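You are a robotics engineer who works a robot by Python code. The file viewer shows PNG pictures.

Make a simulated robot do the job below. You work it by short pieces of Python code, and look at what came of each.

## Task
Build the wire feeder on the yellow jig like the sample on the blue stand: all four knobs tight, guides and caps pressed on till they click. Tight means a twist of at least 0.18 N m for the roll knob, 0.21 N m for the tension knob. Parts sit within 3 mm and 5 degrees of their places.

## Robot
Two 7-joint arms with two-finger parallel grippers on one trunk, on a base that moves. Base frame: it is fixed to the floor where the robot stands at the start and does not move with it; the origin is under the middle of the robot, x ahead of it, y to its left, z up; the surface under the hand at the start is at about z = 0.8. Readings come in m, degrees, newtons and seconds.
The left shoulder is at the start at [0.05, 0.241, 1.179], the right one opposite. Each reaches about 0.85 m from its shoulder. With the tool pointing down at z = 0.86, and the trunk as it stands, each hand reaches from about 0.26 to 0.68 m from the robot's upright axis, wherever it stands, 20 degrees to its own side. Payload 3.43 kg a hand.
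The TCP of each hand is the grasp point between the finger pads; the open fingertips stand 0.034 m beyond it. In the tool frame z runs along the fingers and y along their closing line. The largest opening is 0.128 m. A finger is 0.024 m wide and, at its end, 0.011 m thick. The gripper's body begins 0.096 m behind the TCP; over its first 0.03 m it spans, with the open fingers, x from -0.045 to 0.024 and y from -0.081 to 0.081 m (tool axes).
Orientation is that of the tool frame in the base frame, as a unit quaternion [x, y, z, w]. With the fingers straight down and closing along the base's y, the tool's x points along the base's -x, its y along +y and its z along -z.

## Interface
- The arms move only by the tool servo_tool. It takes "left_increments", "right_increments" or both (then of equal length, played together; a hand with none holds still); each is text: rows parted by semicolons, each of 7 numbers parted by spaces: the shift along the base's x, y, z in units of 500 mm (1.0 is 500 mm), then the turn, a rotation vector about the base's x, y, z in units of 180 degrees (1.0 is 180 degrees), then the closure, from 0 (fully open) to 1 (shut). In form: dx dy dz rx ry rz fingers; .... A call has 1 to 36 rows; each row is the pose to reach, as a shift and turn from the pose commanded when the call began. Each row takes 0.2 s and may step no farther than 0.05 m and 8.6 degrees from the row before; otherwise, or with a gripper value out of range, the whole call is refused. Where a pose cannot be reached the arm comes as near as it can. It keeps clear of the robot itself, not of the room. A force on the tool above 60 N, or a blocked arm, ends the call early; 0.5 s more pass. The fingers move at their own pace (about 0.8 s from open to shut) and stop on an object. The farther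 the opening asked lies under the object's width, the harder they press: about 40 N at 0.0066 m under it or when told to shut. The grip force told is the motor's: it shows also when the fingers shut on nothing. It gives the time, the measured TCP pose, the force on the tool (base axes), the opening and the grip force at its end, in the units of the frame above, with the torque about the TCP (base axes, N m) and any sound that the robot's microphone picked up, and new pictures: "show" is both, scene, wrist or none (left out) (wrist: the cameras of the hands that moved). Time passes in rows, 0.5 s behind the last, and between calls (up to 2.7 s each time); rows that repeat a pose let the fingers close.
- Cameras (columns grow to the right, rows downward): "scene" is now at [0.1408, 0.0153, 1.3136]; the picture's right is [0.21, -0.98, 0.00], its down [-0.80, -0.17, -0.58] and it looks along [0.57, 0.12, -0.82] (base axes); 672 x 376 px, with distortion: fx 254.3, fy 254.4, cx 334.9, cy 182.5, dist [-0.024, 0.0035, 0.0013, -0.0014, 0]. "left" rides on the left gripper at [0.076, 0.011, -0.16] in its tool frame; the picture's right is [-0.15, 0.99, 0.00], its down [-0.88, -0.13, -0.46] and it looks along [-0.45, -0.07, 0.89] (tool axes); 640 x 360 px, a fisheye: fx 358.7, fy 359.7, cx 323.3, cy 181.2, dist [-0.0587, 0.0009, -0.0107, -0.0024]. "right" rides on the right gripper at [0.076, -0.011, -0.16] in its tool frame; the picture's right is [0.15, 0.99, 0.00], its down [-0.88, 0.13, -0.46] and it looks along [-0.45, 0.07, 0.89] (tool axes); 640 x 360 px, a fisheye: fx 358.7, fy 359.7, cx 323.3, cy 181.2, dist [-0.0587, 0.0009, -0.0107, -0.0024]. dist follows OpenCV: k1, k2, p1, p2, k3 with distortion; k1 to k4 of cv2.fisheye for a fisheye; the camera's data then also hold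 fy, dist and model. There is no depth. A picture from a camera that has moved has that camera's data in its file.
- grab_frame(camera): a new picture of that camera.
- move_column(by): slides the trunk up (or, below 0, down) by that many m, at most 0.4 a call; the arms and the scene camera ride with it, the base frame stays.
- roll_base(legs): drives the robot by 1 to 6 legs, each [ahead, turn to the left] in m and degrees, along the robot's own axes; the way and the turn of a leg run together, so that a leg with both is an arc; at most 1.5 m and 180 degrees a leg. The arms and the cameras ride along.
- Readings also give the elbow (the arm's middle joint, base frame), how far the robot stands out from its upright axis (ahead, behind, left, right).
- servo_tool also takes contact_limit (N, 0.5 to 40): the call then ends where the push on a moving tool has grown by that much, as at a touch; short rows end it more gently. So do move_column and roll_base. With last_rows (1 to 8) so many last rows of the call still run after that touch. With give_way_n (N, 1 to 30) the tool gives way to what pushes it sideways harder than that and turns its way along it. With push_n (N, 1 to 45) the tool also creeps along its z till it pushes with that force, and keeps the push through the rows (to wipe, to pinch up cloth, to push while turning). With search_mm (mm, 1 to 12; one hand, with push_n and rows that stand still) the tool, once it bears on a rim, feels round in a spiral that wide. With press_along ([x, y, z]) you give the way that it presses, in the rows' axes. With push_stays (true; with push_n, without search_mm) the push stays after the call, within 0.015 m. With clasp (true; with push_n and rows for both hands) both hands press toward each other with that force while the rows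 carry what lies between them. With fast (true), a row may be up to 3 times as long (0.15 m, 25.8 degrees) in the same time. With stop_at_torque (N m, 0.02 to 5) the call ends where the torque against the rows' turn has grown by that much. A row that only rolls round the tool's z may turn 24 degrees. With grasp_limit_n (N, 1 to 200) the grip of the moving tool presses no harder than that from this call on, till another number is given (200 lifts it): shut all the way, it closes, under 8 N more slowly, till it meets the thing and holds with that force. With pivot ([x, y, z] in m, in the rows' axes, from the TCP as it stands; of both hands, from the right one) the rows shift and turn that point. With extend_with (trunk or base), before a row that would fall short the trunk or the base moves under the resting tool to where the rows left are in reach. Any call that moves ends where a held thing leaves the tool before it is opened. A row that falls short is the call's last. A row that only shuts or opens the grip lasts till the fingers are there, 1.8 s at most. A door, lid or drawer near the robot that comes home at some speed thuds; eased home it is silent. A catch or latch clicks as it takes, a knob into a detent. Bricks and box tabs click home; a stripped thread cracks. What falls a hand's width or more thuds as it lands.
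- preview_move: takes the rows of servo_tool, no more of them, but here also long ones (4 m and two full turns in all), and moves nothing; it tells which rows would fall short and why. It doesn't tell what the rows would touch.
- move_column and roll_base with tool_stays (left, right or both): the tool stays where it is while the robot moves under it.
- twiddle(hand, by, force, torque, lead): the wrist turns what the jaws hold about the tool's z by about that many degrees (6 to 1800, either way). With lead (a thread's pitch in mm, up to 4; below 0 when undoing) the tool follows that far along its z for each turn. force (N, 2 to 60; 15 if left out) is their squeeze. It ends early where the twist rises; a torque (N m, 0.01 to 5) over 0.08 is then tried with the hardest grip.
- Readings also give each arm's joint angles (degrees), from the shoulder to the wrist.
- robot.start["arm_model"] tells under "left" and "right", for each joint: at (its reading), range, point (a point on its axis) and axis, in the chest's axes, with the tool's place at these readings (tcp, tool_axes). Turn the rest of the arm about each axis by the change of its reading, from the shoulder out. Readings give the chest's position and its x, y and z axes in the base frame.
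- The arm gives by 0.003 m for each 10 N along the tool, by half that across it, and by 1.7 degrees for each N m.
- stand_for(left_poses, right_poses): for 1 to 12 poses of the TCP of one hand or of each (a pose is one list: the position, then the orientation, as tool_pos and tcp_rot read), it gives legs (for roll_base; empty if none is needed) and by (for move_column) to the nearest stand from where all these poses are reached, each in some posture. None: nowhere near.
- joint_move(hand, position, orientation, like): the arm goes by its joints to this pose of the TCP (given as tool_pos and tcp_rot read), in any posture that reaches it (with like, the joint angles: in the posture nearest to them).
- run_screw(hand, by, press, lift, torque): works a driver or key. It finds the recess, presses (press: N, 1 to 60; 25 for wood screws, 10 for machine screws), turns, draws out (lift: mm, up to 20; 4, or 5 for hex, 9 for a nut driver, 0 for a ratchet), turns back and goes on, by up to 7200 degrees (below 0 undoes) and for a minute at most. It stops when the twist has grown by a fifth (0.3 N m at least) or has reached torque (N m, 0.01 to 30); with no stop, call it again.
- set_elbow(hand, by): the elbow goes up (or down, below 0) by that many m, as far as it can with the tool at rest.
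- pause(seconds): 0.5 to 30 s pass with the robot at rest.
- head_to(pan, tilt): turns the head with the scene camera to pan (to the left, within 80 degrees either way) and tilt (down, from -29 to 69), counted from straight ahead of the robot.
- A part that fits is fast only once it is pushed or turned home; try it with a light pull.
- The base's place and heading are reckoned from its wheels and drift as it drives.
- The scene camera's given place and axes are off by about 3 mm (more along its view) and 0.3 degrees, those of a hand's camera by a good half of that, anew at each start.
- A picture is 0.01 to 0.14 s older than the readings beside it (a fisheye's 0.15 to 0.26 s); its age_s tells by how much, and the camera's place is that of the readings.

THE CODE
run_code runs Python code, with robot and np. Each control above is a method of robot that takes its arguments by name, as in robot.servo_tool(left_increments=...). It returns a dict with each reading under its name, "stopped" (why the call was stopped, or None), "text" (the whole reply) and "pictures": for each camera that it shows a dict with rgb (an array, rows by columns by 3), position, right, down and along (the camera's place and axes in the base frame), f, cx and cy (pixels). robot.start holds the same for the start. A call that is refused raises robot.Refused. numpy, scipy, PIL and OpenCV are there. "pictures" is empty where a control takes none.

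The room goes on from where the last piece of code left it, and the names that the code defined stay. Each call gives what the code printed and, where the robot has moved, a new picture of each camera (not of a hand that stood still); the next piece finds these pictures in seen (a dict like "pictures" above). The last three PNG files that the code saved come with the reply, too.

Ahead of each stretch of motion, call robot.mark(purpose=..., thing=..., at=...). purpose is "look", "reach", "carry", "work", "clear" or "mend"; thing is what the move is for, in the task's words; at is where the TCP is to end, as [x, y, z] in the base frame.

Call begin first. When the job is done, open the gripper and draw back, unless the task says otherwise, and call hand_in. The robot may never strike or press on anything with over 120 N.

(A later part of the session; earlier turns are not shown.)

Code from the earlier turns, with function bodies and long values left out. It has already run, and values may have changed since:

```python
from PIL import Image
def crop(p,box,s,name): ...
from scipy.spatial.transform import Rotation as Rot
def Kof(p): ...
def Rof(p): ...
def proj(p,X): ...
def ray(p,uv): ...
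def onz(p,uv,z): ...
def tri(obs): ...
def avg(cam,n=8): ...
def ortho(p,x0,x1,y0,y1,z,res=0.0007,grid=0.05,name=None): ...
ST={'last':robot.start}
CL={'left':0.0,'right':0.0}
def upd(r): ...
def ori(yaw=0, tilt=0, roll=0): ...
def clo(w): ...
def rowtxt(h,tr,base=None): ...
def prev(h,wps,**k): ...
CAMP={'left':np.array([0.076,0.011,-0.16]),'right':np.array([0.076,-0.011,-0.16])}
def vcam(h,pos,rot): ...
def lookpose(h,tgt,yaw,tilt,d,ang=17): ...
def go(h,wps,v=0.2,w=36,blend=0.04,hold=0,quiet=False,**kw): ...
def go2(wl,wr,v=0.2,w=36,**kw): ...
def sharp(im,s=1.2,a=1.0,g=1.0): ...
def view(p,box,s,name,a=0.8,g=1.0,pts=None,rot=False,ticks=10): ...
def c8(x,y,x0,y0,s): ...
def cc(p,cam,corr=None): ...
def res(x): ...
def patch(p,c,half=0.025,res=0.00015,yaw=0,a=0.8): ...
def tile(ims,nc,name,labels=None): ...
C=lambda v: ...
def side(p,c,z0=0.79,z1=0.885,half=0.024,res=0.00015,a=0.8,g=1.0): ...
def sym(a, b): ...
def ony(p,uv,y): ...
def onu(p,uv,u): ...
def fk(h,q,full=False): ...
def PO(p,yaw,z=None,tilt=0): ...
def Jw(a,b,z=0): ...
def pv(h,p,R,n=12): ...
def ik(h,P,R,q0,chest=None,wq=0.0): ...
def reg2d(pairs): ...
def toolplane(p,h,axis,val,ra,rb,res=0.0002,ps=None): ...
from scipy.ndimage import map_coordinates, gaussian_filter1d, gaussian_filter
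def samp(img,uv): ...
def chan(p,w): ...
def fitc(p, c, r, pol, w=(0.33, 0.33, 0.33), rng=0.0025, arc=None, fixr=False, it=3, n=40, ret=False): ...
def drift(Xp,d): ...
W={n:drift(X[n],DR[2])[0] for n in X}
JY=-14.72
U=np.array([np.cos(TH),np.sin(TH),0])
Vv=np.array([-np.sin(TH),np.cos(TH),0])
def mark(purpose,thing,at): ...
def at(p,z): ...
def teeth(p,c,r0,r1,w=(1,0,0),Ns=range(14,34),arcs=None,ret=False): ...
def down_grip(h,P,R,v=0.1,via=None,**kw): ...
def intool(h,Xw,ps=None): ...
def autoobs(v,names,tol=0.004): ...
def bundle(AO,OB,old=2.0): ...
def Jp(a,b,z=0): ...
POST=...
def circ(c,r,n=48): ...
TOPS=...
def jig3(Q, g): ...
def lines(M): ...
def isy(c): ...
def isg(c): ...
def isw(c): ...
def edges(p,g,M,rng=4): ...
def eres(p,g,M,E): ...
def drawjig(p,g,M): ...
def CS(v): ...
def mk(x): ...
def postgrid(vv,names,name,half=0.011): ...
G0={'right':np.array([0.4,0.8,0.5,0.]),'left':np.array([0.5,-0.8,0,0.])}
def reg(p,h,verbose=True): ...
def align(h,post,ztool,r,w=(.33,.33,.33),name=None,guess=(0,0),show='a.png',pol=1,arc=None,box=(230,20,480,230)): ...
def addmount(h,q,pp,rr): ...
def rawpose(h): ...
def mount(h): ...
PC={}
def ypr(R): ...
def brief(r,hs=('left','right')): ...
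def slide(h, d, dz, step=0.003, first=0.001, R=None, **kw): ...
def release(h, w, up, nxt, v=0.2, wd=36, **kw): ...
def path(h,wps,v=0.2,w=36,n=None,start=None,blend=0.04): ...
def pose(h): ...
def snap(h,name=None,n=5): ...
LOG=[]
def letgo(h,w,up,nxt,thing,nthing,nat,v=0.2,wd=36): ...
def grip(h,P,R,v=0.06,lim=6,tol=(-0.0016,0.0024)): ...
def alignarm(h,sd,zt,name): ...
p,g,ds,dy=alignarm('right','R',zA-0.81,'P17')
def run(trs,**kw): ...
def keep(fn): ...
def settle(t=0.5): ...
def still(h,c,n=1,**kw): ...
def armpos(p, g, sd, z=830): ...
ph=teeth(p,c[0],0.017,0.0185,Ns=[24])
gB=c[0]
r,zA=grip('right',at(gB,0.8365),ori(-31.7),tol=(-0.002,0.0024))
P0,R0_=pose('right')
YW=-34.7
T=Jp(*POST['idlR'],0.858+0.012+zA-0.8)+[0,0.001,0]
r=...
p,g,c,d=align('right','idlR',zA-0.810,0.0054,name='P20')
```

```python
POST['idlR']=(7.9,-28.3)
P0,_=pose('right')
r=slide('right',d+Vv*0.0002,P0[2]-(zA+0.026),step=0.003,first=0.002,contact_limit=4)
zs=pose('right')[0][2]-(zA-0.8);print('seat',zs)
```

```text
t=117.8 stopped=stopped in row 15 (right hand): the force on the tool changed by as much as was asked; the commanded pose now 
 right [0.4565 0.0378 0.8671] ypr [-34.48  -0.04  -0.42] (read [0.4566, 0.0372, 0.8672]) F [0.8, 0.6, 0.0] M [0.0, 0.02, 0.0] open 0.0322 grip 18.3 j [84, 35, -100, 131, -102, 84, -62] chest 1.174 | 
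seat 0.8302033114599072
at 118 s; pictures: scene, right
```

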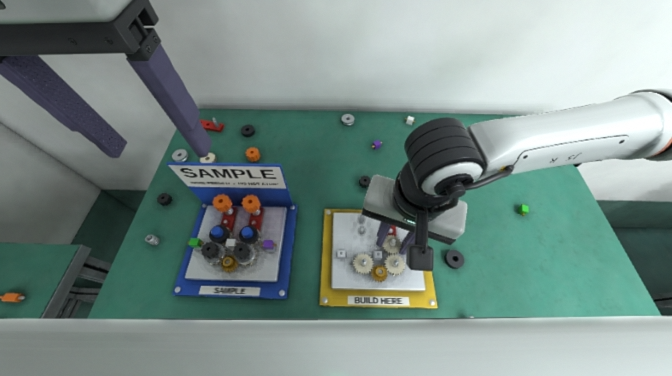

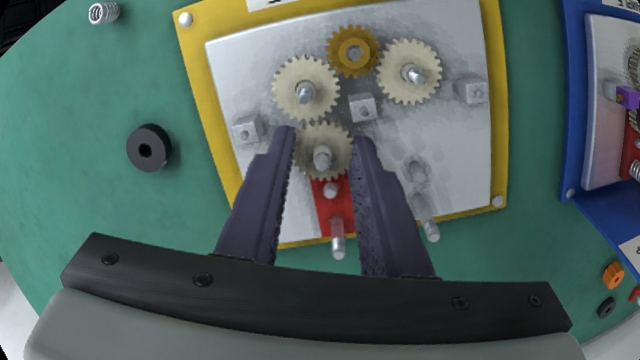

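```python
s=snap('scene')
view(s,(560,150,672,260),8,'a.png',g=0.7);view(s,(40,150,160,260),8,'b.png',g=0.7)
for uv in[(610,201),(660,201),(105,190)]:
    q=onz(s,uv,0.0);print(uv,q@U,q@Vv)
for uv in[(220,110.5),(400,113.5),(530,116)]:
    q=onz(s,uv,0.8);print(uv,q@U,q@Vv)
p=C('P19');Image.fromarray(np.hstack([patch(p,at(W['white'],0.818),0.022,0.0001),patch(p,at(W['purple'],0.818),0.022,0.0001),patch(C('P16'),at(W['green'],0.818),0.022,0.0001)])).save('c.png')
```

```text
(610, 201) 1.0025452104029269 -1.3719970367415915
(660, 201) 1.0107126478704955 -1.6873904510331001
(105, 190) 1.0014480023018357 1.6495027285749564
(220, 110.5) 0.8218994075277025 0.5943911974186317
(400, 113.5) 0.822767623242254 0.08328705800986815
(530, 116) 0.8269140660383978 -0.29031949942635654
at 118 s; pictures: a.png, b.png, c.png
```

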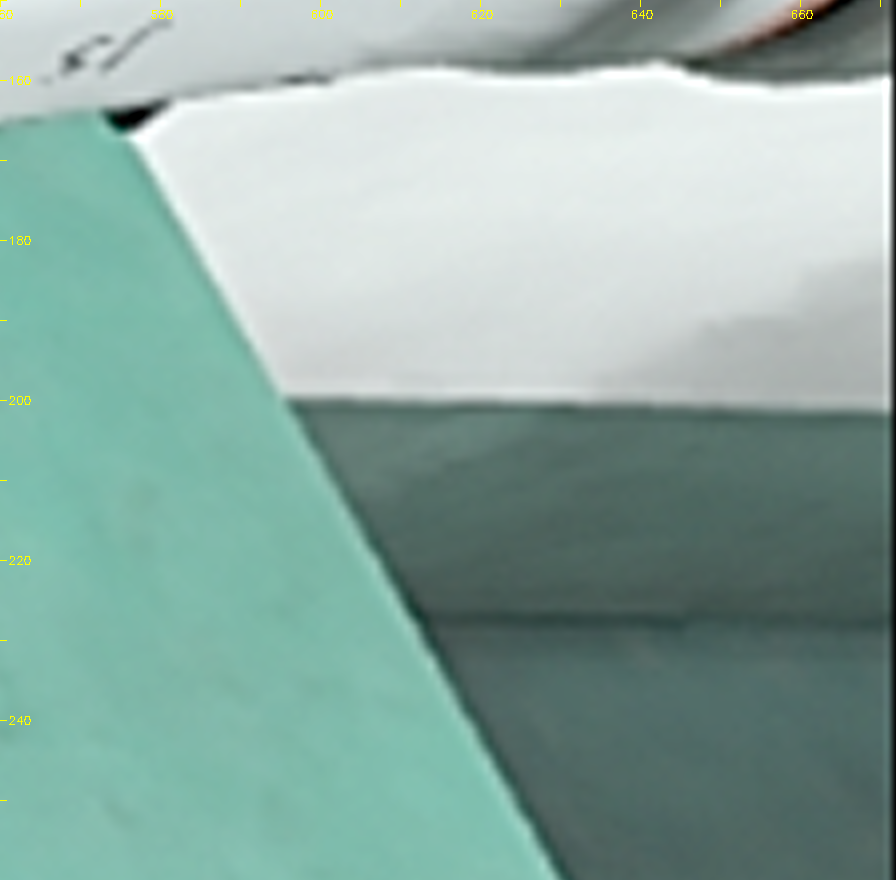

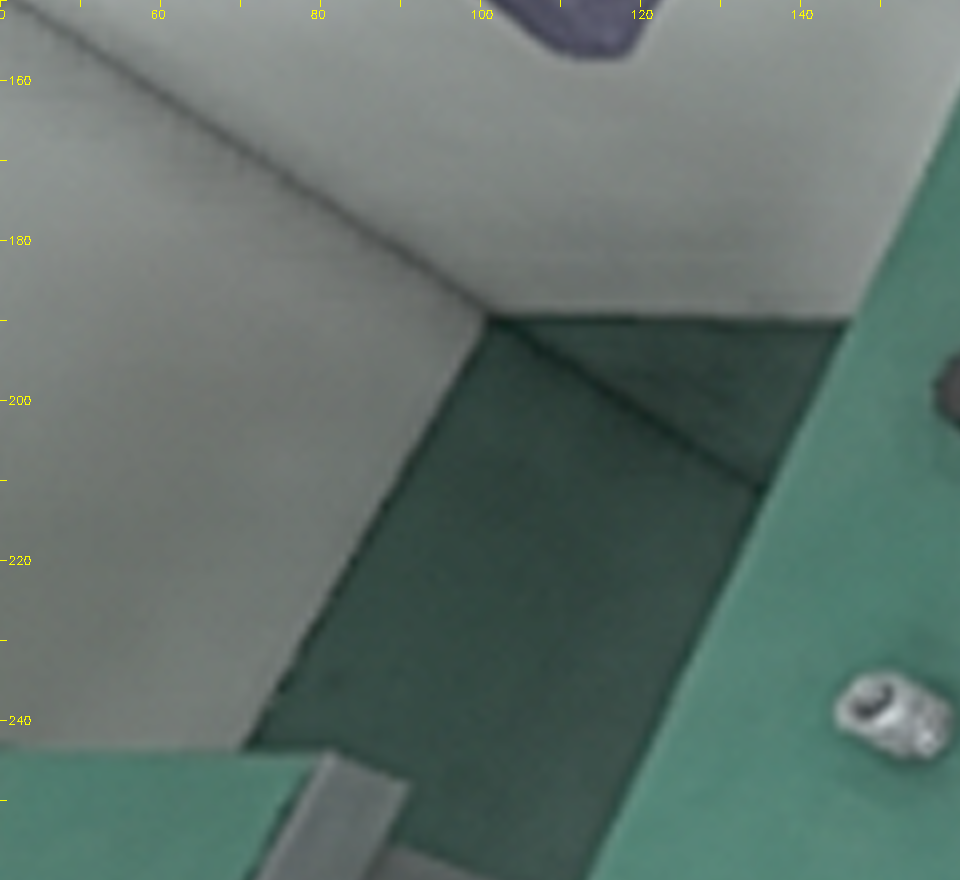

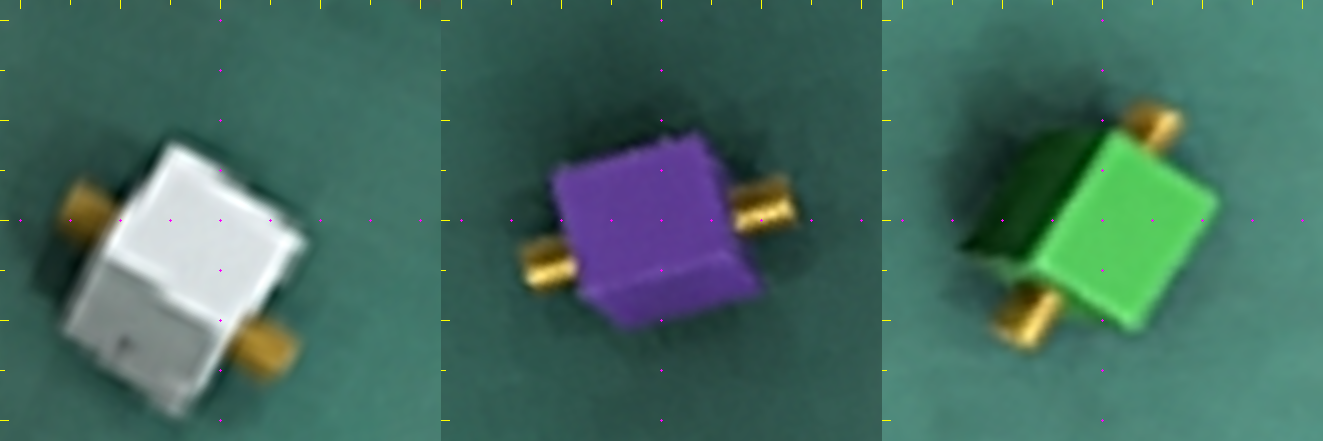

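```python
wG=at(W['white'],0)+[-0.002,0.002,0]
a2=(W['arm2h']+W['arm2m'])/2
P0,R0_=pose('right');PL,RL=pose('left')
wr=[(P0+[0,0,0.055],R0_,None),(at(wG,0.92),ori(-127.3),0.034),(at(wG,0.875),None,None)]
wl=[(at(PL+[0.15,0.035,0],1.07),ori(25),0.046),(at(a2,0.95),ori(63.5),None),(at(a2,0.885),None,None)]
prev('right',wr+[(at(wG,0.84),None,None)]);prev('left',wl+[(at(a2,0.836),None,None)])
```

```text
every row is in reach
every row is in reach
at 118 s; pictures: scene
```

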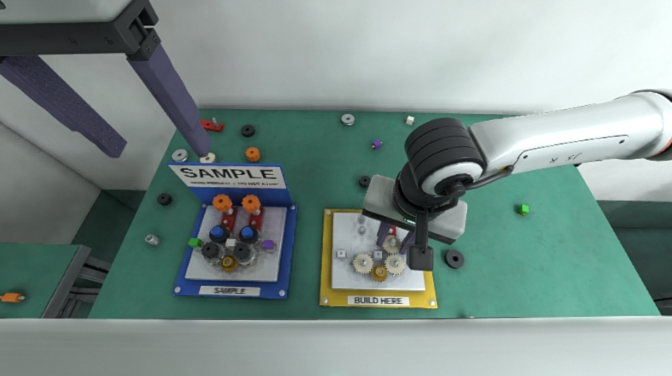

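```python
def go2(wl,wr,v=0.2,w=38,blend=0.02,**kw):
    a=path('left',wl,v=v,w=w,blend=blend);b=path('right',wr,v=v,w=w,blend=blend);n=max(len(a),len(b))
    a=a+[a[-1]]*(n-len(a));b=b+[b[-1]]*(n-len(b))
    while True:
        r=run({'left':a[:36],'right':b[:36]},**kw);a=a[36:];b=b[36:]
        if not a or r['stopped']:break
    brief(r);return r
mark('clear','idler gear',P0+[0,0,0.055]);r=still('right',clo(0.041))
mark('reach','second red arm (left hand) and white guide (right hand)',at(a2,0.836))
r=go2(wl,wr);settle()
pr_=snap('right','P21');p=snap('left','Q1')
h1=fitc(p,at(W['arm2h'],0.81),0.0045,1,(1,0,0),it=5);h2=fitc(p,at(W['arm2m'],0.81),0.0045,1,(1,0,0),it=5);print(h1,h2)
Image.fromarray(patch(p,at(W['arm2m'],0.81),0.05,0.00012,63.5)).save('a.png')
Image.fromarray(patch(pr_,at(wG,0.818),0.02,0.00006,-127.3)).save('b.png')
```

```text
t=118.3 stopped=
 right [0.4564 0.0377 0.8672] ypr [-34.48  -0.04  -0.42] (read [0.4567, 0.0372, 0.8673]) F [-0.14, -0.12, 0.18] M [0.04, 0.0, -0.01] open 0.0405 grip 0.1 j [84, 35, -99, 131, -102, 84, -62] chest 1.174 | 
t=122.5 stopped=stopped in row 17 (right hand): the force on the tool passed its limit at 76 N (the readings are from after th
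 left [0.8914 0.4048 0.8859] ypr [63.41 -0.23 -0.05] (read [0.8921, 0.4044, 0.8858]) F [0.9, 0.1, -0.4] M [0.12, 0.02, 0.0] open 0.0454 grip 0.1 j [86, 25, -94, 29, -87, 84, -99]
 right [ 0.7809 -0.1673  0.9117] ypr [-131.31    4.08   15.38] (read [0.7815, -0.1675, 0.9126]) F [-5.6, 0.0, 1.9] M [0.02, -0.52, 0.08] open 0.0336 grip 0.0 j [89, 26, -96, 60, -99, 73, -26] chest 1.176 | stops so far: 1, the hardest at 76 N
(array([0.897 , 0.4177, 0.81  ]), np.float64(0.004296817267079893), np.float64(0.07712591785079351)) (array([0.886 , 0.3963, 0.81  ]), np.float64(0.004244137057578947), np.float64(0.057321476762983194))
at 123 s; hardest force stop 76 N; pictures: scene, right, left, a.png, b.png
```

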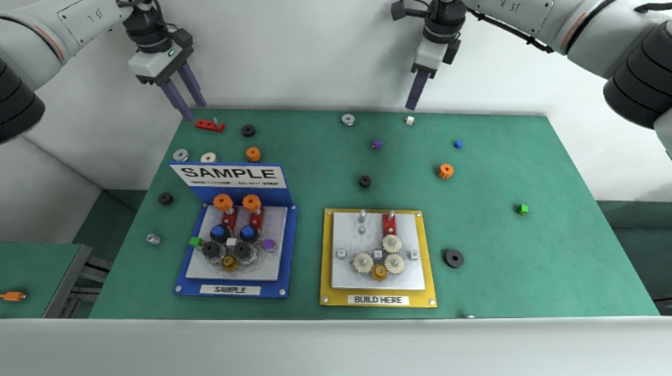

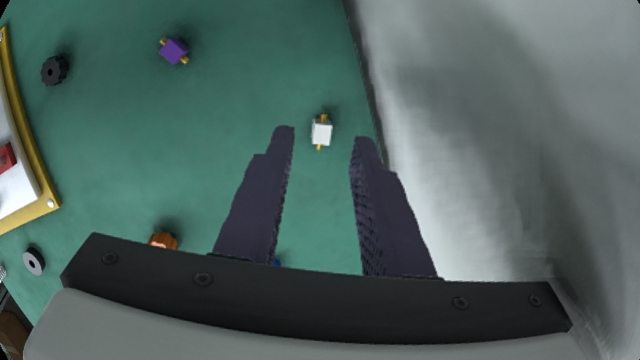

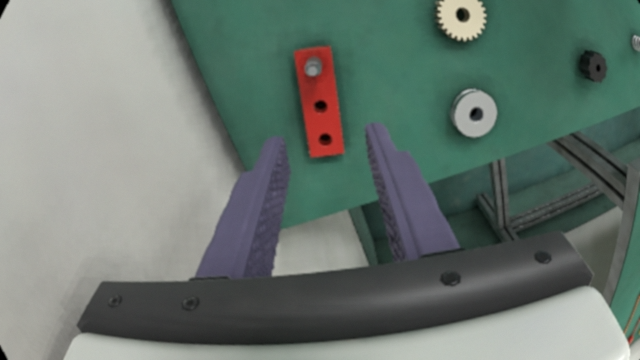

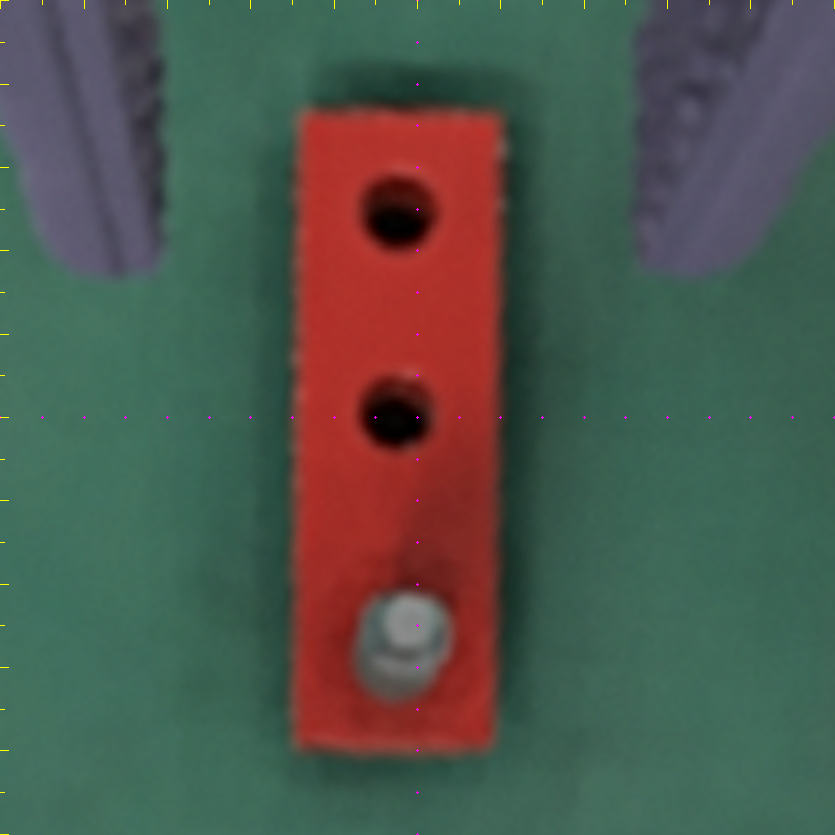

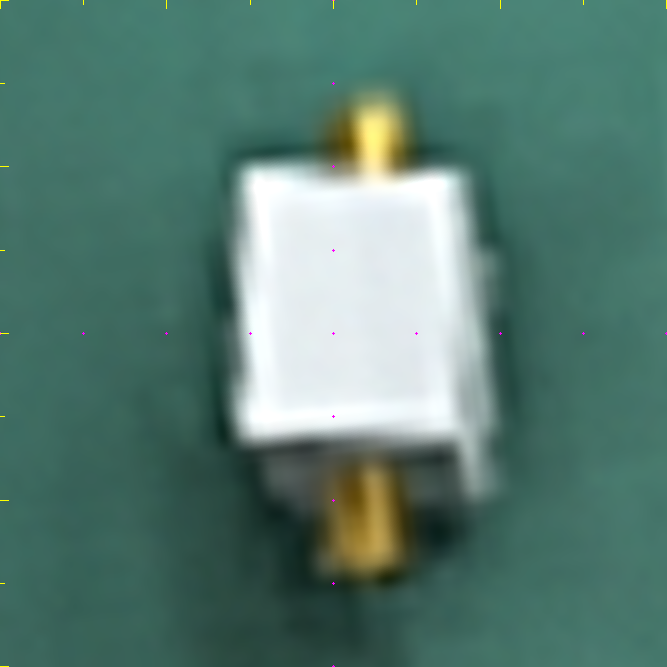

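```python
print(ST['last']['right_mean force'] if 'right_mean force' in ST['last'] else '',ST['last'].get('left_mean force'),ST['last']['left_moment'],ST['last']['right_moment'])
def corners(pp,rr):
    return np.array([pp+rr.apply([x,y,z]) for x in(-0.045,0.024) for y in(-0.081,0.081) for z in(-0.096,-0.126)])
for h in('right','left'):
    pp,rr=pose(h);print(h,'tcp u',pp@U,(corners(pp,rr)@U).round(4),'cam',(pp+rr.apply(CAMP[h]))@U,'tip',(pp+rr.apply([0,0.028,0.034]))@U)
s=snap('scene');view(s,(360,0,500,140),7,'a.png',g=0.8);view(s,(100,0,260,150),6,'b.png',g=0.8)
P0,R0_=pose('right')
mark('mend','draw back from the wall',P0-0.05*U)
r=go('right',[(P0-0.02*U+[0,0,0.002],R0_,None),(P0-0.05*U+[0,0,0.01],Rot.from_rotvec(np.radians(0)*U)*R0_,None)],v=0.06,contact_limit=15)
r=settle();brief(r)
```

```text
[-7.35, 0.46, 2.52] [0.02, 0.03, 0.2] [-0.03, -0.06, 0.03] [-0.13, -0.93, -0.14]
right tcp u 0.7790616782931845 [0.6775 0.6745 0.8256 0.8226 0.7046 0.7015 0.8527 0.8496] cam 0.7824519455945214 tip 0.8081357868305646
left tcp u 0.7576093996798445 [0.8461 0.8461 0.6874 0.6874 0.8321 0.8321 0.6734 0.6735] cam 0.7314889611501312 tip 0.7301824167266061
t=125.6 stopped=
 right [ 0.7236 -0.115   0.9206] ypr [-127.76    2.35    4.51] (read [0.7237, -0.116, 0.9191]) F [0.3, 0.0, 0.1] M [-0.01, 0.01, 0.03] open 0.0336 grip 0.2 j [90, 29, -94, 68, -91, 83, -26] chest 1.175 | stops so far: 1, the hardest at 76 N
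t=126.1 stopped=
 left [0.8908 0.4083 0.8849] ypr [63.57 -0.12  0.01] (read [0.8909, 0.4088, 0.8853]) F [0.0, -0.14, 0.0] M [-0.02, -0.01, 0.0] open 0.0454 grip 0.0 j [86, 24, -94, 28, -87, 84, -100]
 right [ 0.7236 -0.1152  0.9204] ypr [-127.76    2.35    4.51] (read [0.7238, -0.1157, 0.9191]) F [-0.06, 0.17, 0.08] M [0.0, 0.0, -0.01] open 0.0336 grip 0.0 j [90, 29, -94, 68, -91, 83, -26] chest 1.175 | stops so far: 1, the hardest at 76 N
at 126 s; pictures: scene, right, a.png, b.png
```

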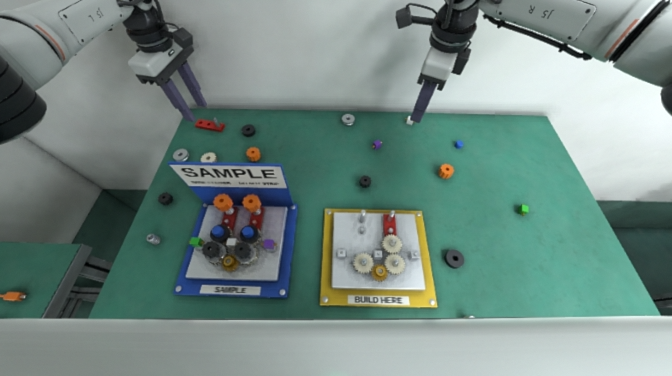

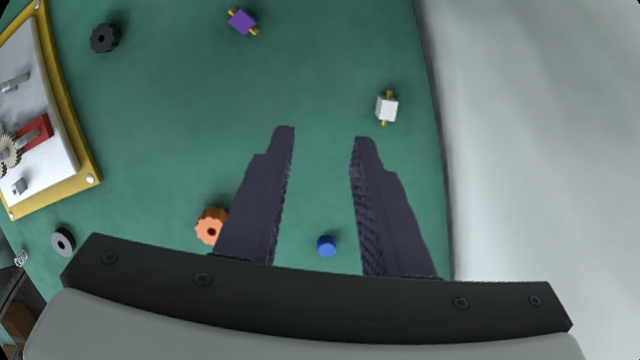

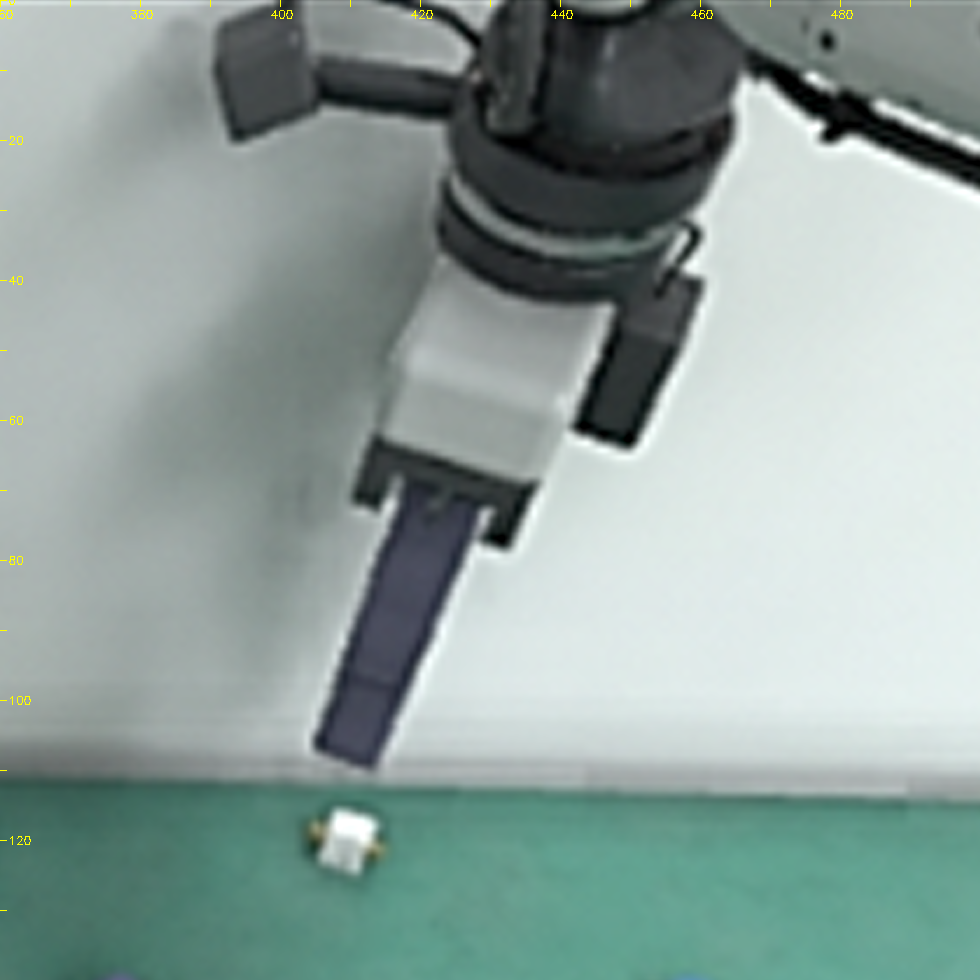

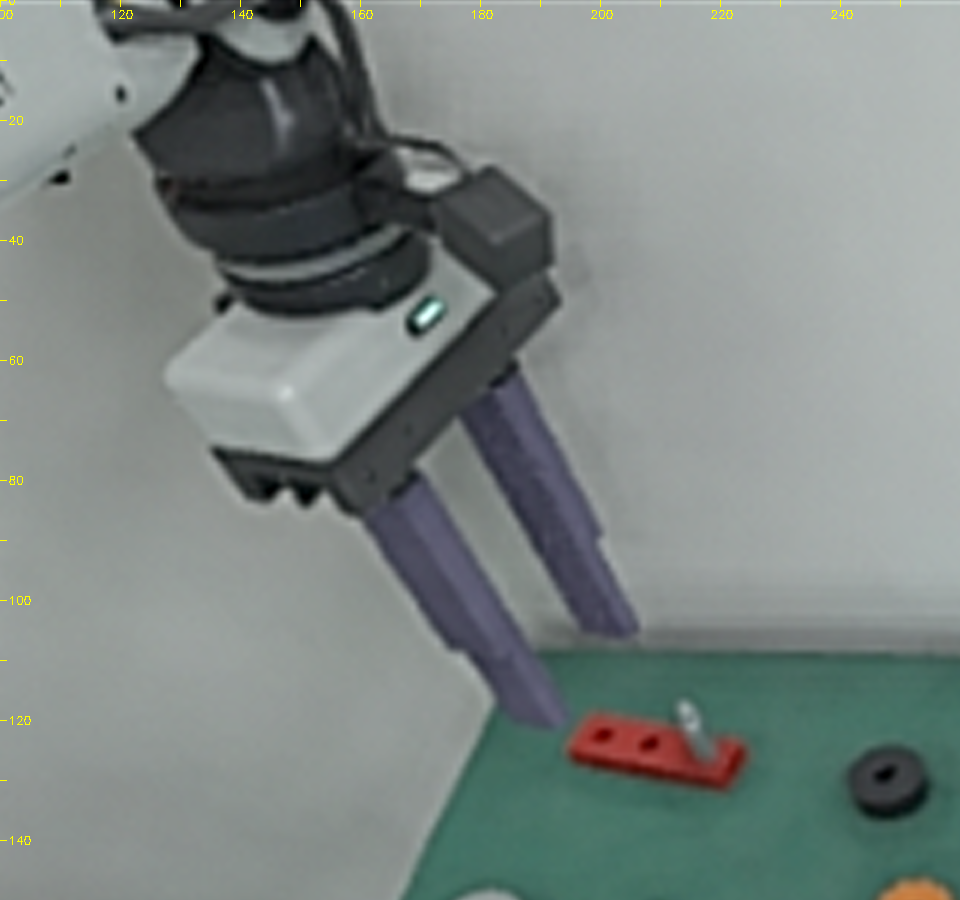

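```python
WALL=0.850
def wallgap(pp,rr):
    pts=[[x,y,z] for x in(-0.024,0.024) for y in(-0.081,0.081) for z in(-0.096,-0.14)]+[[-0.05,y,z] for y in(-0.03,0.03) for z in(-0.1,-0.17)]+[[0.1,y,z] for y in(-0.035,0.035) for z in(-0.14,-0.19)]+[[0.055*np.cos(a),0.055*np.sin(a),-0.24] for a in np.arange(0,6.3,0.5)]
    return WALL-((pp+rr.apply(pts))@U).max()
_path=path
def path(h,wps,**k):
    tr=_path(h,wps,**k);gmin=min(wallgap(p,r) for p,r,c in tr)
    if gmin<0.004: raise Exception('too near the wall %.4f'%gmin)
    return tr
print(wallgap(*pose('left')),ST['last']['robot x, y, heading'],ST['last']['chest position'])
p=snap('left','Q2')
h1=fitc(p,h1[0],0.0045,1,(1,0,0),it=5);h2=fitc(p,h2[0],0.0045,1,(1,0,0),it=5);print(h1,h2)
a2=(h1[0]+h2[0])/2;v=h1[0]-h2[0];ya=np.degrees(np.arctan2(v[1],v[0]));print(ya)
mark('reach','second red arm',at(a2,0.8365))
r,zL=grip('left',at(a2,0.8365),ori(62.9),tol=(-0.002,0.0024));print(zL)
p=snap('left','Q3');view(p,(230,20,430,220),4,'a.png')
```

```text
0.008021215342125743 [0.1895, 0.2139, -13.1] [0.1913, 0.2115, 1.1752]
(array([0.8971, 0.4173, 0.81  ]), np.float64(0.004237783932286001), np.float64(0.11721602770459047)) (array([0.8861, 0.396 , 0.81  ]), np.float64(0.004307268916978694), np.float64(0.05254671521932811))
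62.868935714741994
t=131.0 stopped=
 left [0.8916 0.4068 0.8354] ypr [63.04 -0.03  0.06] (read [0.8917, 0.4073, 0.8342]) F [-0.04, -0.07, 0.0] M [0.0, 0.02, 0.01] open 0.0237 grip 7.9 j [81, 20, -94, 20, -87, 80, -104] chest 1.175 | stops so far: 1, the hardest at 76 N
0.8357959423709951
at 131 s; pictures: scene, left, a.png
```

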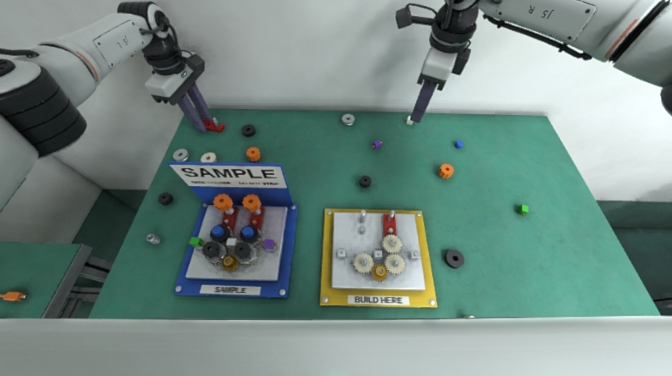

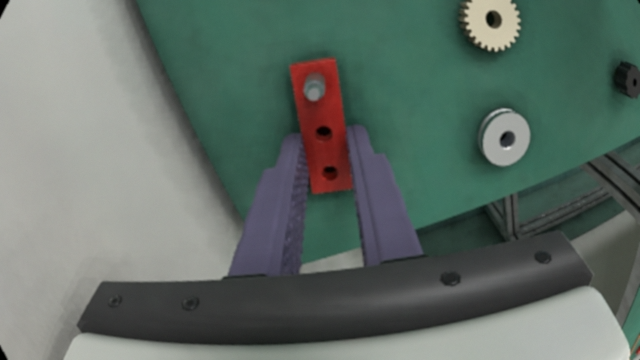

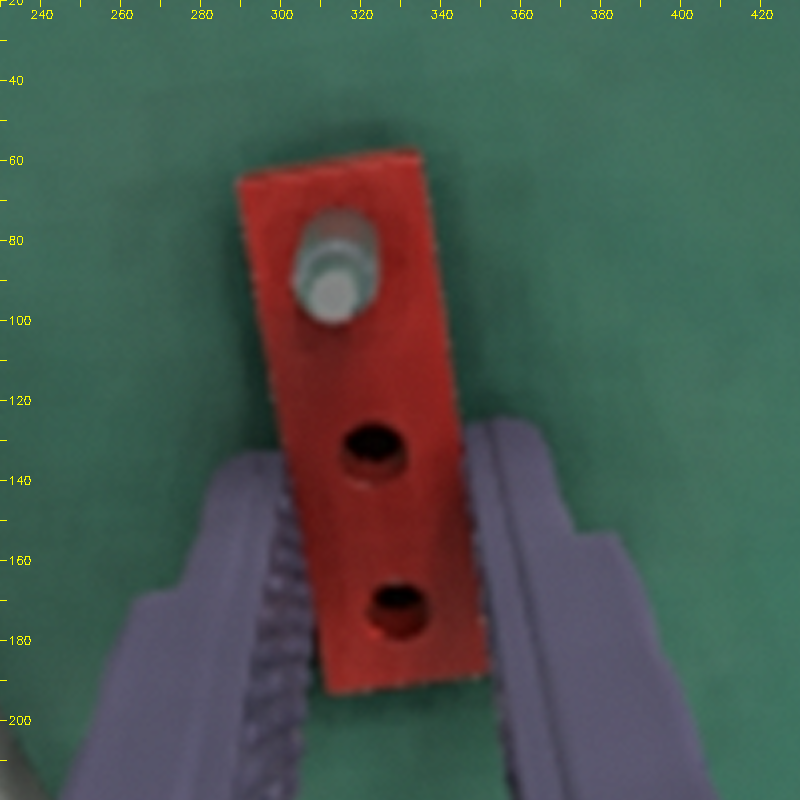

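```python
def uvz(u,v,z): return U*u+Vv*v+[0,0,z]
P0,R0_=pose('left');YW=JY
T=Jp(*POST['armL'],0.8655+0.006+zL-0.8)
wp=[(at(P0,0.885)-0.004*U,None,None),(uvz(0.70,0.52,0.93),ori(40),None),(uvz(0.62,0.28,0.93),ori(0),None),(at(T,0.93),ori(YW),None),(T,ori(YW),None)]
prev('left',wp+[(at(T,0.855),None,None)],w=40)
mark('carry','second red arm',at(T,0.856))
r=go('left',wp,grasp_limit_n=25,blend=0.03,w=40);settle()
p,g,ds,dy=alignarm('left','L',zL-0.81,'Q4')
```

```text
every row is in reach
t=135.2 stopped=
 left [0.5095 0.0793 0.9081] ypr [-14.75  -0.02  -0.1 ] (read [0.51, 0.0793, 0.9089]) F [-0.2, 0.0, -1.0] M [-0.02, -0.01, 0.02] open 0.0232 grip 22.0 j [89, 4, -95, 102, -92, 85, -84] chest 1.179 | stops so far: 1, the hardest at 76 N
reg [-1.01  1.54  0.29 -0.03] [(1, 21, 0.0), (2, 41, 0.0), (3, 30, -0.2), (5, 27, 0.0), (6, 47, -0.1), (7, 34, 0.1)]
studL [-12.29   0.08  25.8 ] r 4.49 e 0.19 [-1.53  1.39  0.  ] alt [-2.17  1.27] 4.09 0.27
pivL [11.83  0.28 25.79] r 4.78 e 0.04 [-1.61  1.2   0.  ] alt [-0.84  0.95] 5.32 0.14
yaw fix 0.48311029284190177
at 136 s; pictures: scene, left, a.png
```

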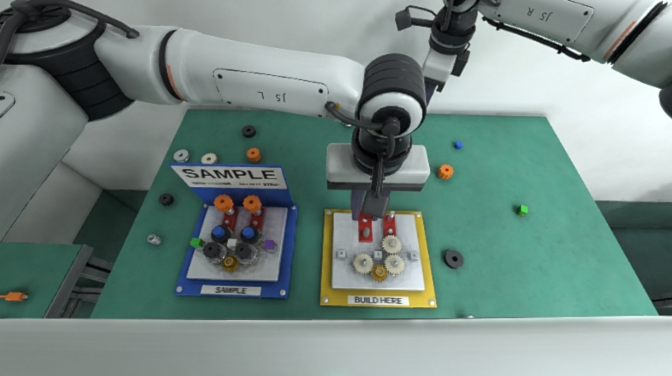

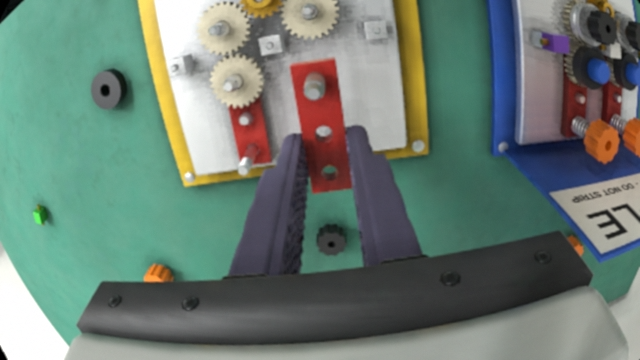

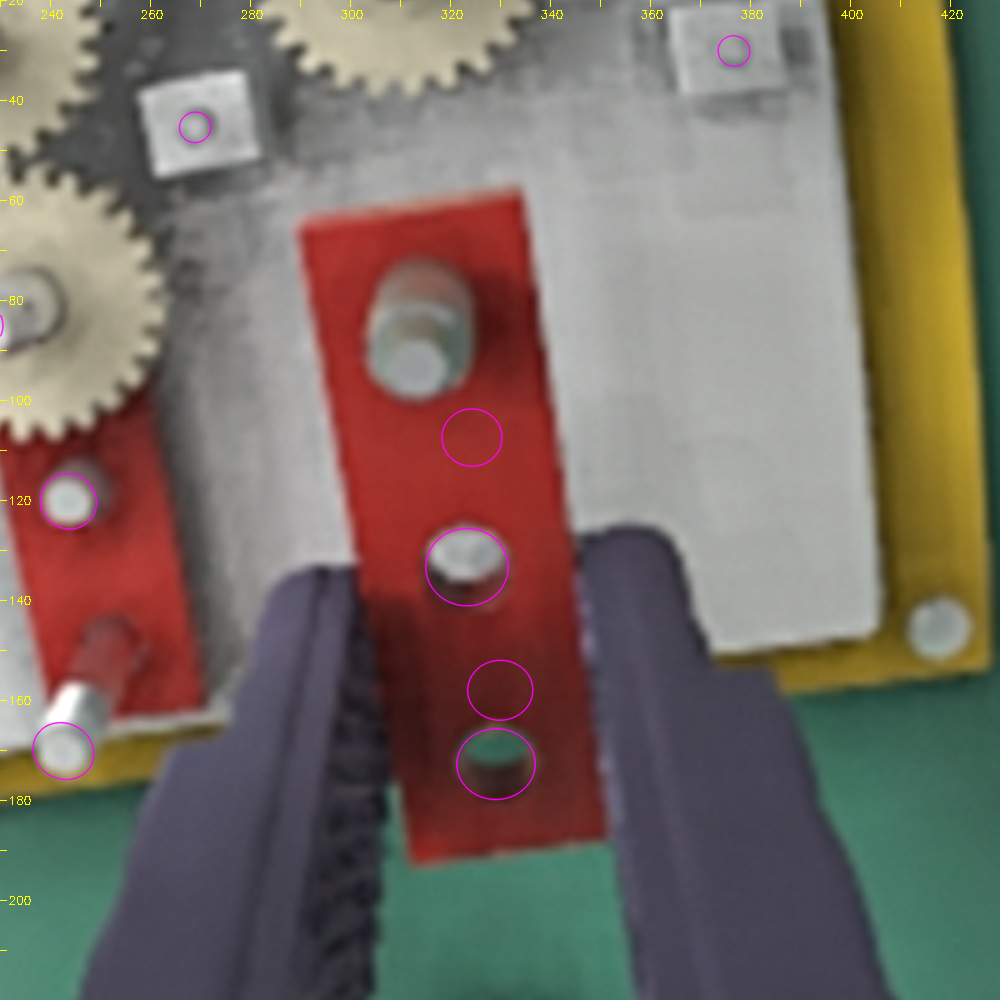

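```python
P0,R0_=pose('left')
r=slide('left',np.mean(ds,0),P0[2]-0.851,step=0.003,first=0.002,R=Rot.from_euler('z',0.15,degrees=True)*R0_,contact_limit=4)
print('seat',pose('left')[0][2]-(zL-0.8))
```

```text
t=138.0 stopped=stopped in row 9 (left hand): the force on the tool changed by as much as was asked; the commanded pose now li
 left [0.5099 0.081  0.8901] ypr [-14.73  -0.09  -0.25] (read [0.5096, 0.0814, 0.8905]) F [-1.1, 0.6, 0.5] M [-0.01, 0.01, 0.03] open 0.0232 grip 22.0 j [87, 4, -97, 102, -95, 84, -84] chest 1.179 | stops so far: 1, the hardest at 76 N
seat 0.8542689018638725
at 138 s; pictures: scene, left
```

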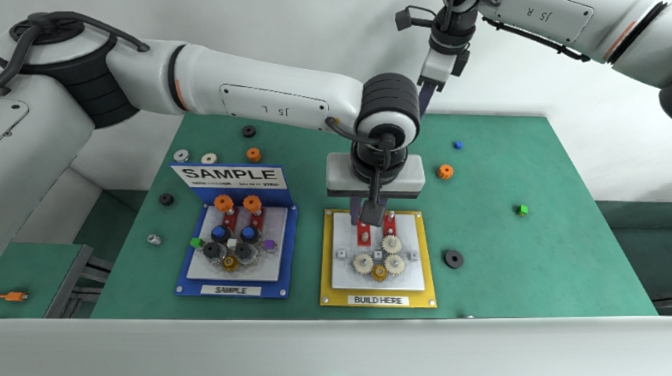

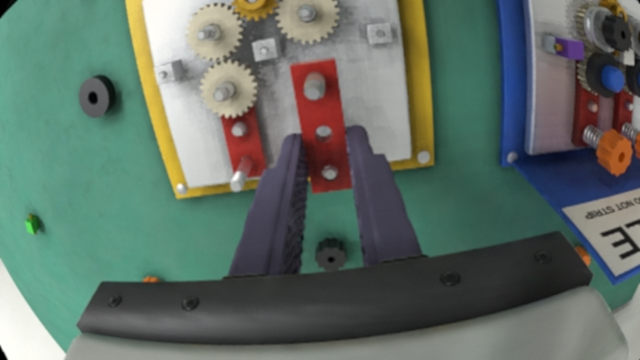

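```python
settle();p=snap('left','Q5');g=reg(p,'left');pp,rr=pose('left')
cs=[pp+rr.apply([x/1000,0.0002,zL-0.81]) for x in(-12.3,11.8)]
for n,c in zip(('studL','pivL'),cs):print(n,((jig3([*POST[n],0],g)[0]-c)*1000)[:2])
tile([patch(p,c,0.012,0.00005,JY) for c in cs],2,'a.png')
```

```text
reg [ 0.07  1.7   1.29 -0.01] [(1, 14, 0.0), (2, 42, 0.0), (3, 31, -0.2), (5, 24, 0.0), (6, 48, -0.0), (7, 34, 0.2)]
studL [-0.6645  0.0055]
pivL [-0.7127  0.019 ]
at 138 s; pictures: scene, a.png
```

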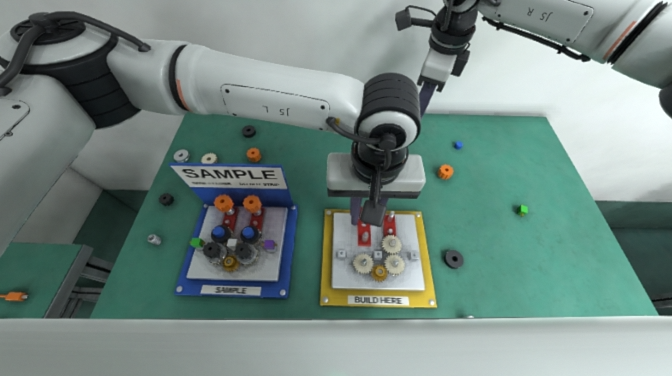

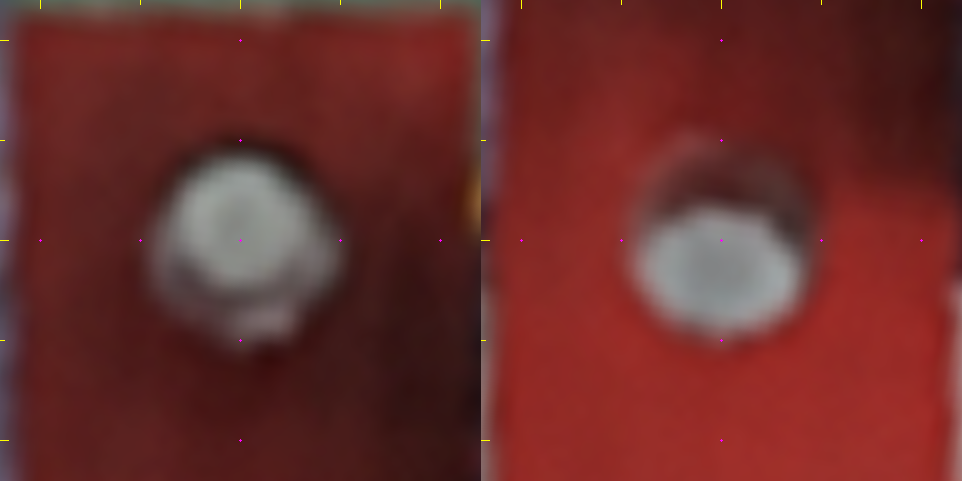

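```python
P0,R0_=pose('left')
r=slide('left',np.array([-0.00065,0.00005,0]),P0[2]-0.851,step=0.003,first=0.0001,contact_limit=5)
print('seat',pose('left')[0][2]-(zL-0.8))
```

```text
t=139.7 stopped=stopped in row 3 (left hand): the force on the tool changed by as much as was asked; the commanded pose now li
 left [0.5096 0.08   0.89  ] ypr [-14.8   -0.06  -0.25] (read [0.5094, 0.0809, 0.8906]) F [0.5, 0.5, 0.4] M [-0.05, 0.0, 0.01] open 0.0232 grip 22.2 j [87, 4, -97, 102, -95, 84, -84] chest 1.178 | stops so far: 1, the hardest at 76 N
seat 0.8541834607908965
at 140 s; pictures: scene
```

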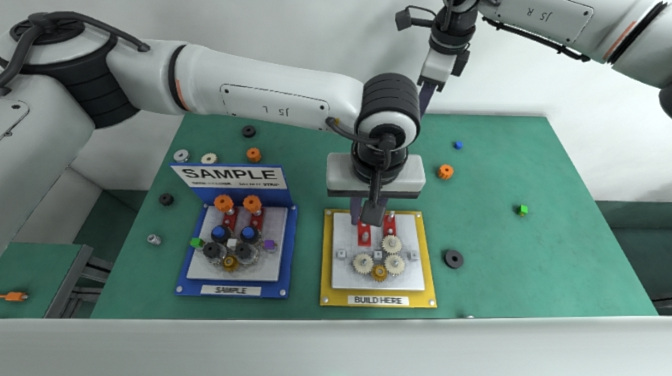

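```python
def seek(h,push=8,mm=2,n=2,**kw):
    r=upd(robot.servo_tool(**{h+'_increments':'; '.join(['0 0 0 0 0 0 %.4f'%CL[h]]*n)},push_n=push,search_mm=mm,**kw));brief(r,(h,));return r
mark('work','second red arm',at(P0,0.856))
r=seek('left',8,1.5)
print('seat',pose('left')[0][2]-(zL-0.8))
```

```text
t=146.5 stopped=stopped in row 2 (left hand): it sank and bears again, or is held from two sides; the commanded pose is now th
 left [0.5082 0.0816 0.8556] ypr [-14.8    0.13   0.05] (read [0.508, 0.0818, 0.8559]) F [-0.29, 0.28, 4.21] M [-0.06, -0.04, 0.0] open 0.0232 grip 22.0 j [84, 4, -100, 100, -98, 81, -84] chest 1.178 | the left tool went since the first touch: [-0.0007, 0.0014, -0.034] | stops so far: 1, the hardest at 76 N
seat 0.819832999440368
at 147 s; pictures: scene, left
```

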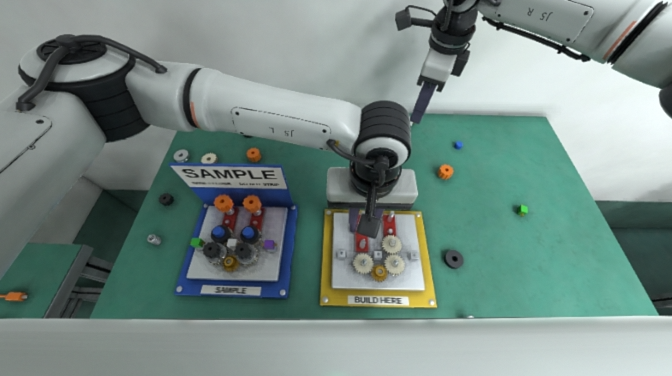

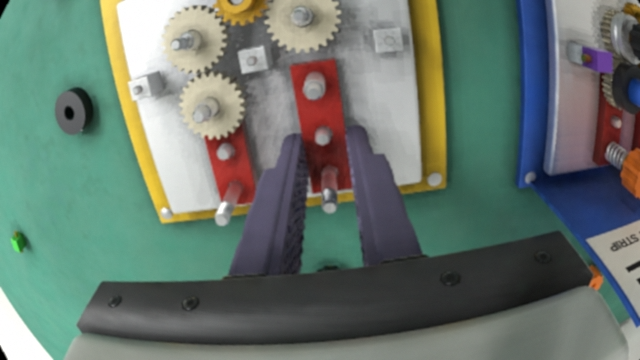

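```python
p=snap('left','Q6');g=reg(p,'left');pp,rr=pose('left')
for n,x in zip(('studL','pivL'),(-12.3,11.8)):print(n,((jig3([*POST[n],0],g)[0]-(pp+rr.apply([x/1000,0.0002,zL-0.81])))*1000)[:2])
P0,R0_=pose('left');mark('clear','second red arm',P0+[0,0,0.06])
r=still('left',clo(0.036));settle();p=snap('left','Q7');g=reg(p,'left')
o,e=armpos(p,g,'L')
tile([patch(p,jig3([8,28,z],g)[0],0.016,0.00008,JY) for z in(830,857)]+[patch(p,jig3([8,-28,857],g)[0],0.016,0.00008,JY)],3,'b.png')
gD=W['gearD'];mark('reach','fourth gear',at(gD,0.836))
r=go('left',[(at(P0,0.92),R0_,None),(uvz(0.62,0.27,0.925),ori(5),0.054),(uvz(0.66,0.45,0.92),ori(30),None),(at(gD,0.905),ori(45),None),(at(gD,0.868),None,None)],blend=0.025,w=40);settle()
p=snap('left','Q8');c=fitc(p,gD,0.0054,1);ph=teeth(p,c[0],0.017,0.0185,Ns=[24]);print(c,ph);gD=c[0]
```

```text
reg [-0.38  1.48  0.83 -0.01] [(1, 19, -0.1), (2, 42, -0.1), (3, 31, -0.2), (5, 29, 0.1), (6, 49, 0.0), (7, 35, 0.2)]
studL [ 0.5212 -1.1329]
pivL [ 0.466  -1.1461]
t=147.3 stopped=
 left [0.5082 0.0816 0.8556] ypr [-14.8    0.13   0.05] (read [0.508, 0.0819, 0.8559]) F [0.26, 0.02, 0.41] M [0.05, 0.02, -0.01] open 0.0361 grip 0.0 j [84, 4, -100, 100, -98, 81, -84] chest 1.179 | stops so far: 1, the hardest at 76 N
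reg [-0.46  1.49  0.83 -0.02] [(1, 20, -0.1), (2, 41, -0.0), (3, 31, -0.2), (5, 28, 0.1), (6, 49, 0.0), (7, 35, 0.2)]
[[0.0, 0.8, 23.6], [4.0, 0.75, 23.7], [8.0, 0.9, 23.6], [12.0, 0.8, 23.6], [16.0, 0.9, 23.6], [20.0, 0.75, 23.5], [24.0, 0.8, 23.6], [28.0, 0.85, 23.5]] [-0.3 -0.2 -0.4 -0.4]
t=151.7 stopped=
 left [0.7701 0.3918 0.8676] ypr [44.94  0.03 -0.06] (read [0.7709, 0.3913, 0.8675]) F [1.2, 0.7, 0.7] M [0.0, 0.0, 0.01] open 0.0538 grip 0.1 j [83, 48, -94, 82, -93, 80, -88] chest 1.183 | stops so far: 1, the hardest at 76 N
(array([0.7689, 0.3945, 0.8099]), np.float64(0.0051335773836475645), np.float64(0.08174533562294722)) (24, 3.43, np.float64(17.6))
at 152 s; pictures: scene, left, b.png
```

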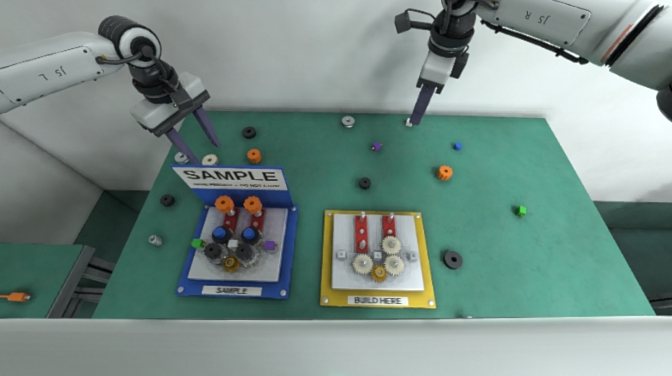

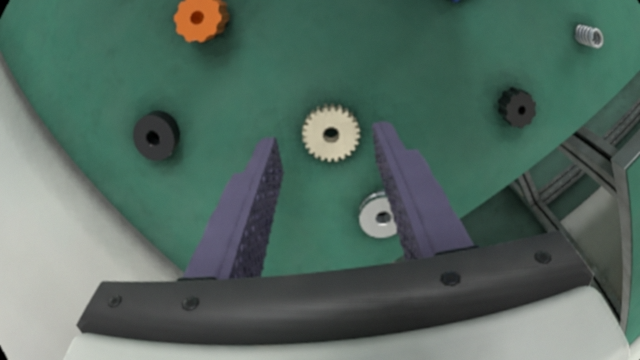

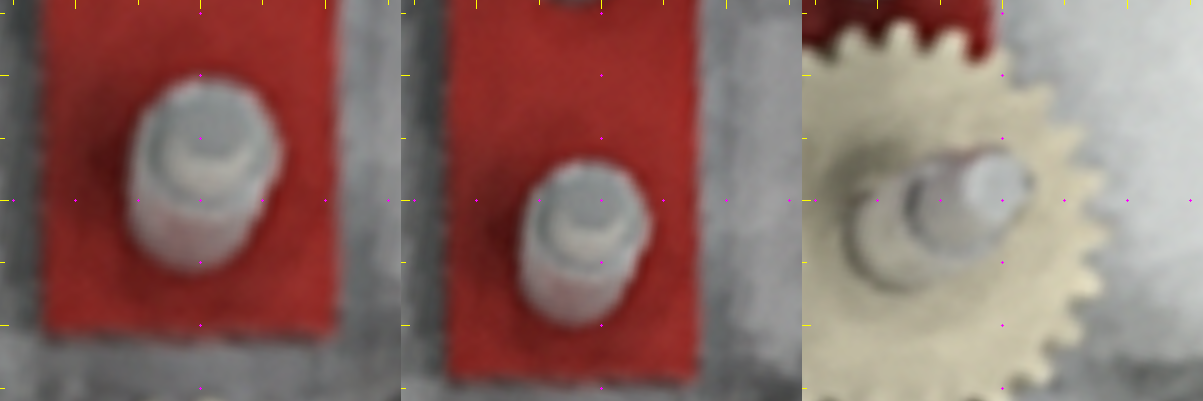

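```python
POST['idlL']=(7.7,28.8);TOPS['idlL']=(0.857,0.003);G0['left']=np.array([-0.4,1.5,0.6,0])
r,zL=grip('left',at(gD,0.8365),ori(44.9),tol=(-0.002,0.0024));print(zL)
assert 0.03<r['left_opening']<0.04
P0,R0_=pose('left');YW=5.3
T=Jp(*POST['idlL'],0.858+0.012+zL-0.8)+[-0.0004,0.0015,0]
mark('carry','fourth gear',at(T,0.866))
r=go('left',[(at(P0,0.895),None,None),(uvz(0.66,0.45,0.925),ori(30),None),(uvz(0.62,0.27,0.925),ori(10),None),(at(T,0.925),ori(YW),None),(T,ori(YW),None)],grasp_limit_n=20,blend=0.025);settle()
p,g,c,d=align('left','idlL',zL-0.810,0.0054,name='Q9')
Image.fromarray(patch(p,jig3([*POST['idlL'],830],g)[0],0.04,0.00012,JY)).save('b.png')
```

```text
t=156.7 stopped=
 left [0.7688 0.3941 0.8377] ypr [44.85  0.05 -0.04] (read [0.7692, 0.3942, 0.8382]) F [-0.06, -0.07, 0.13] M [-0.01, 0.02, -0.02] open 0.0327 grip 8.1 j [80, 48, -95, 81, -95, 77, -88] chest 1.183 | stops so far: 1, the hardest at 76 N
0.8372410017697312
t=160.7 stopped=
 left [0.4682 0.0924 0.9064] ypr [5.34 0.1  0.  ] (read [0.4686, 0.092, 0.9055]) F [0.3, -0.3, -0.1] M [0.01, -0.01, 0.0] open 0.0322 grip 18.8 j [85, 4, -94, 109, -96, 87, -56] chest 1.183 | stops so far: 1, the hardest at 76 N
reg [-0.3   1.52  0.26 -0.08] [(0, 28, 0.2), (1, 22, 0.0), (2, 41, 0.1), (3, 26, -0.2), (5, 34, 0.0), (6, 45, -0.1), (7, 40, 0.2), (9, 6, 0.5)]
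bore in tool [ 0.42 -0.01 27.24] r 5.20 e 0.06 shift mm [ 0.44 -0.16  0.  ]
at 161 s; pictures: scene, left, a.png, b.png
```

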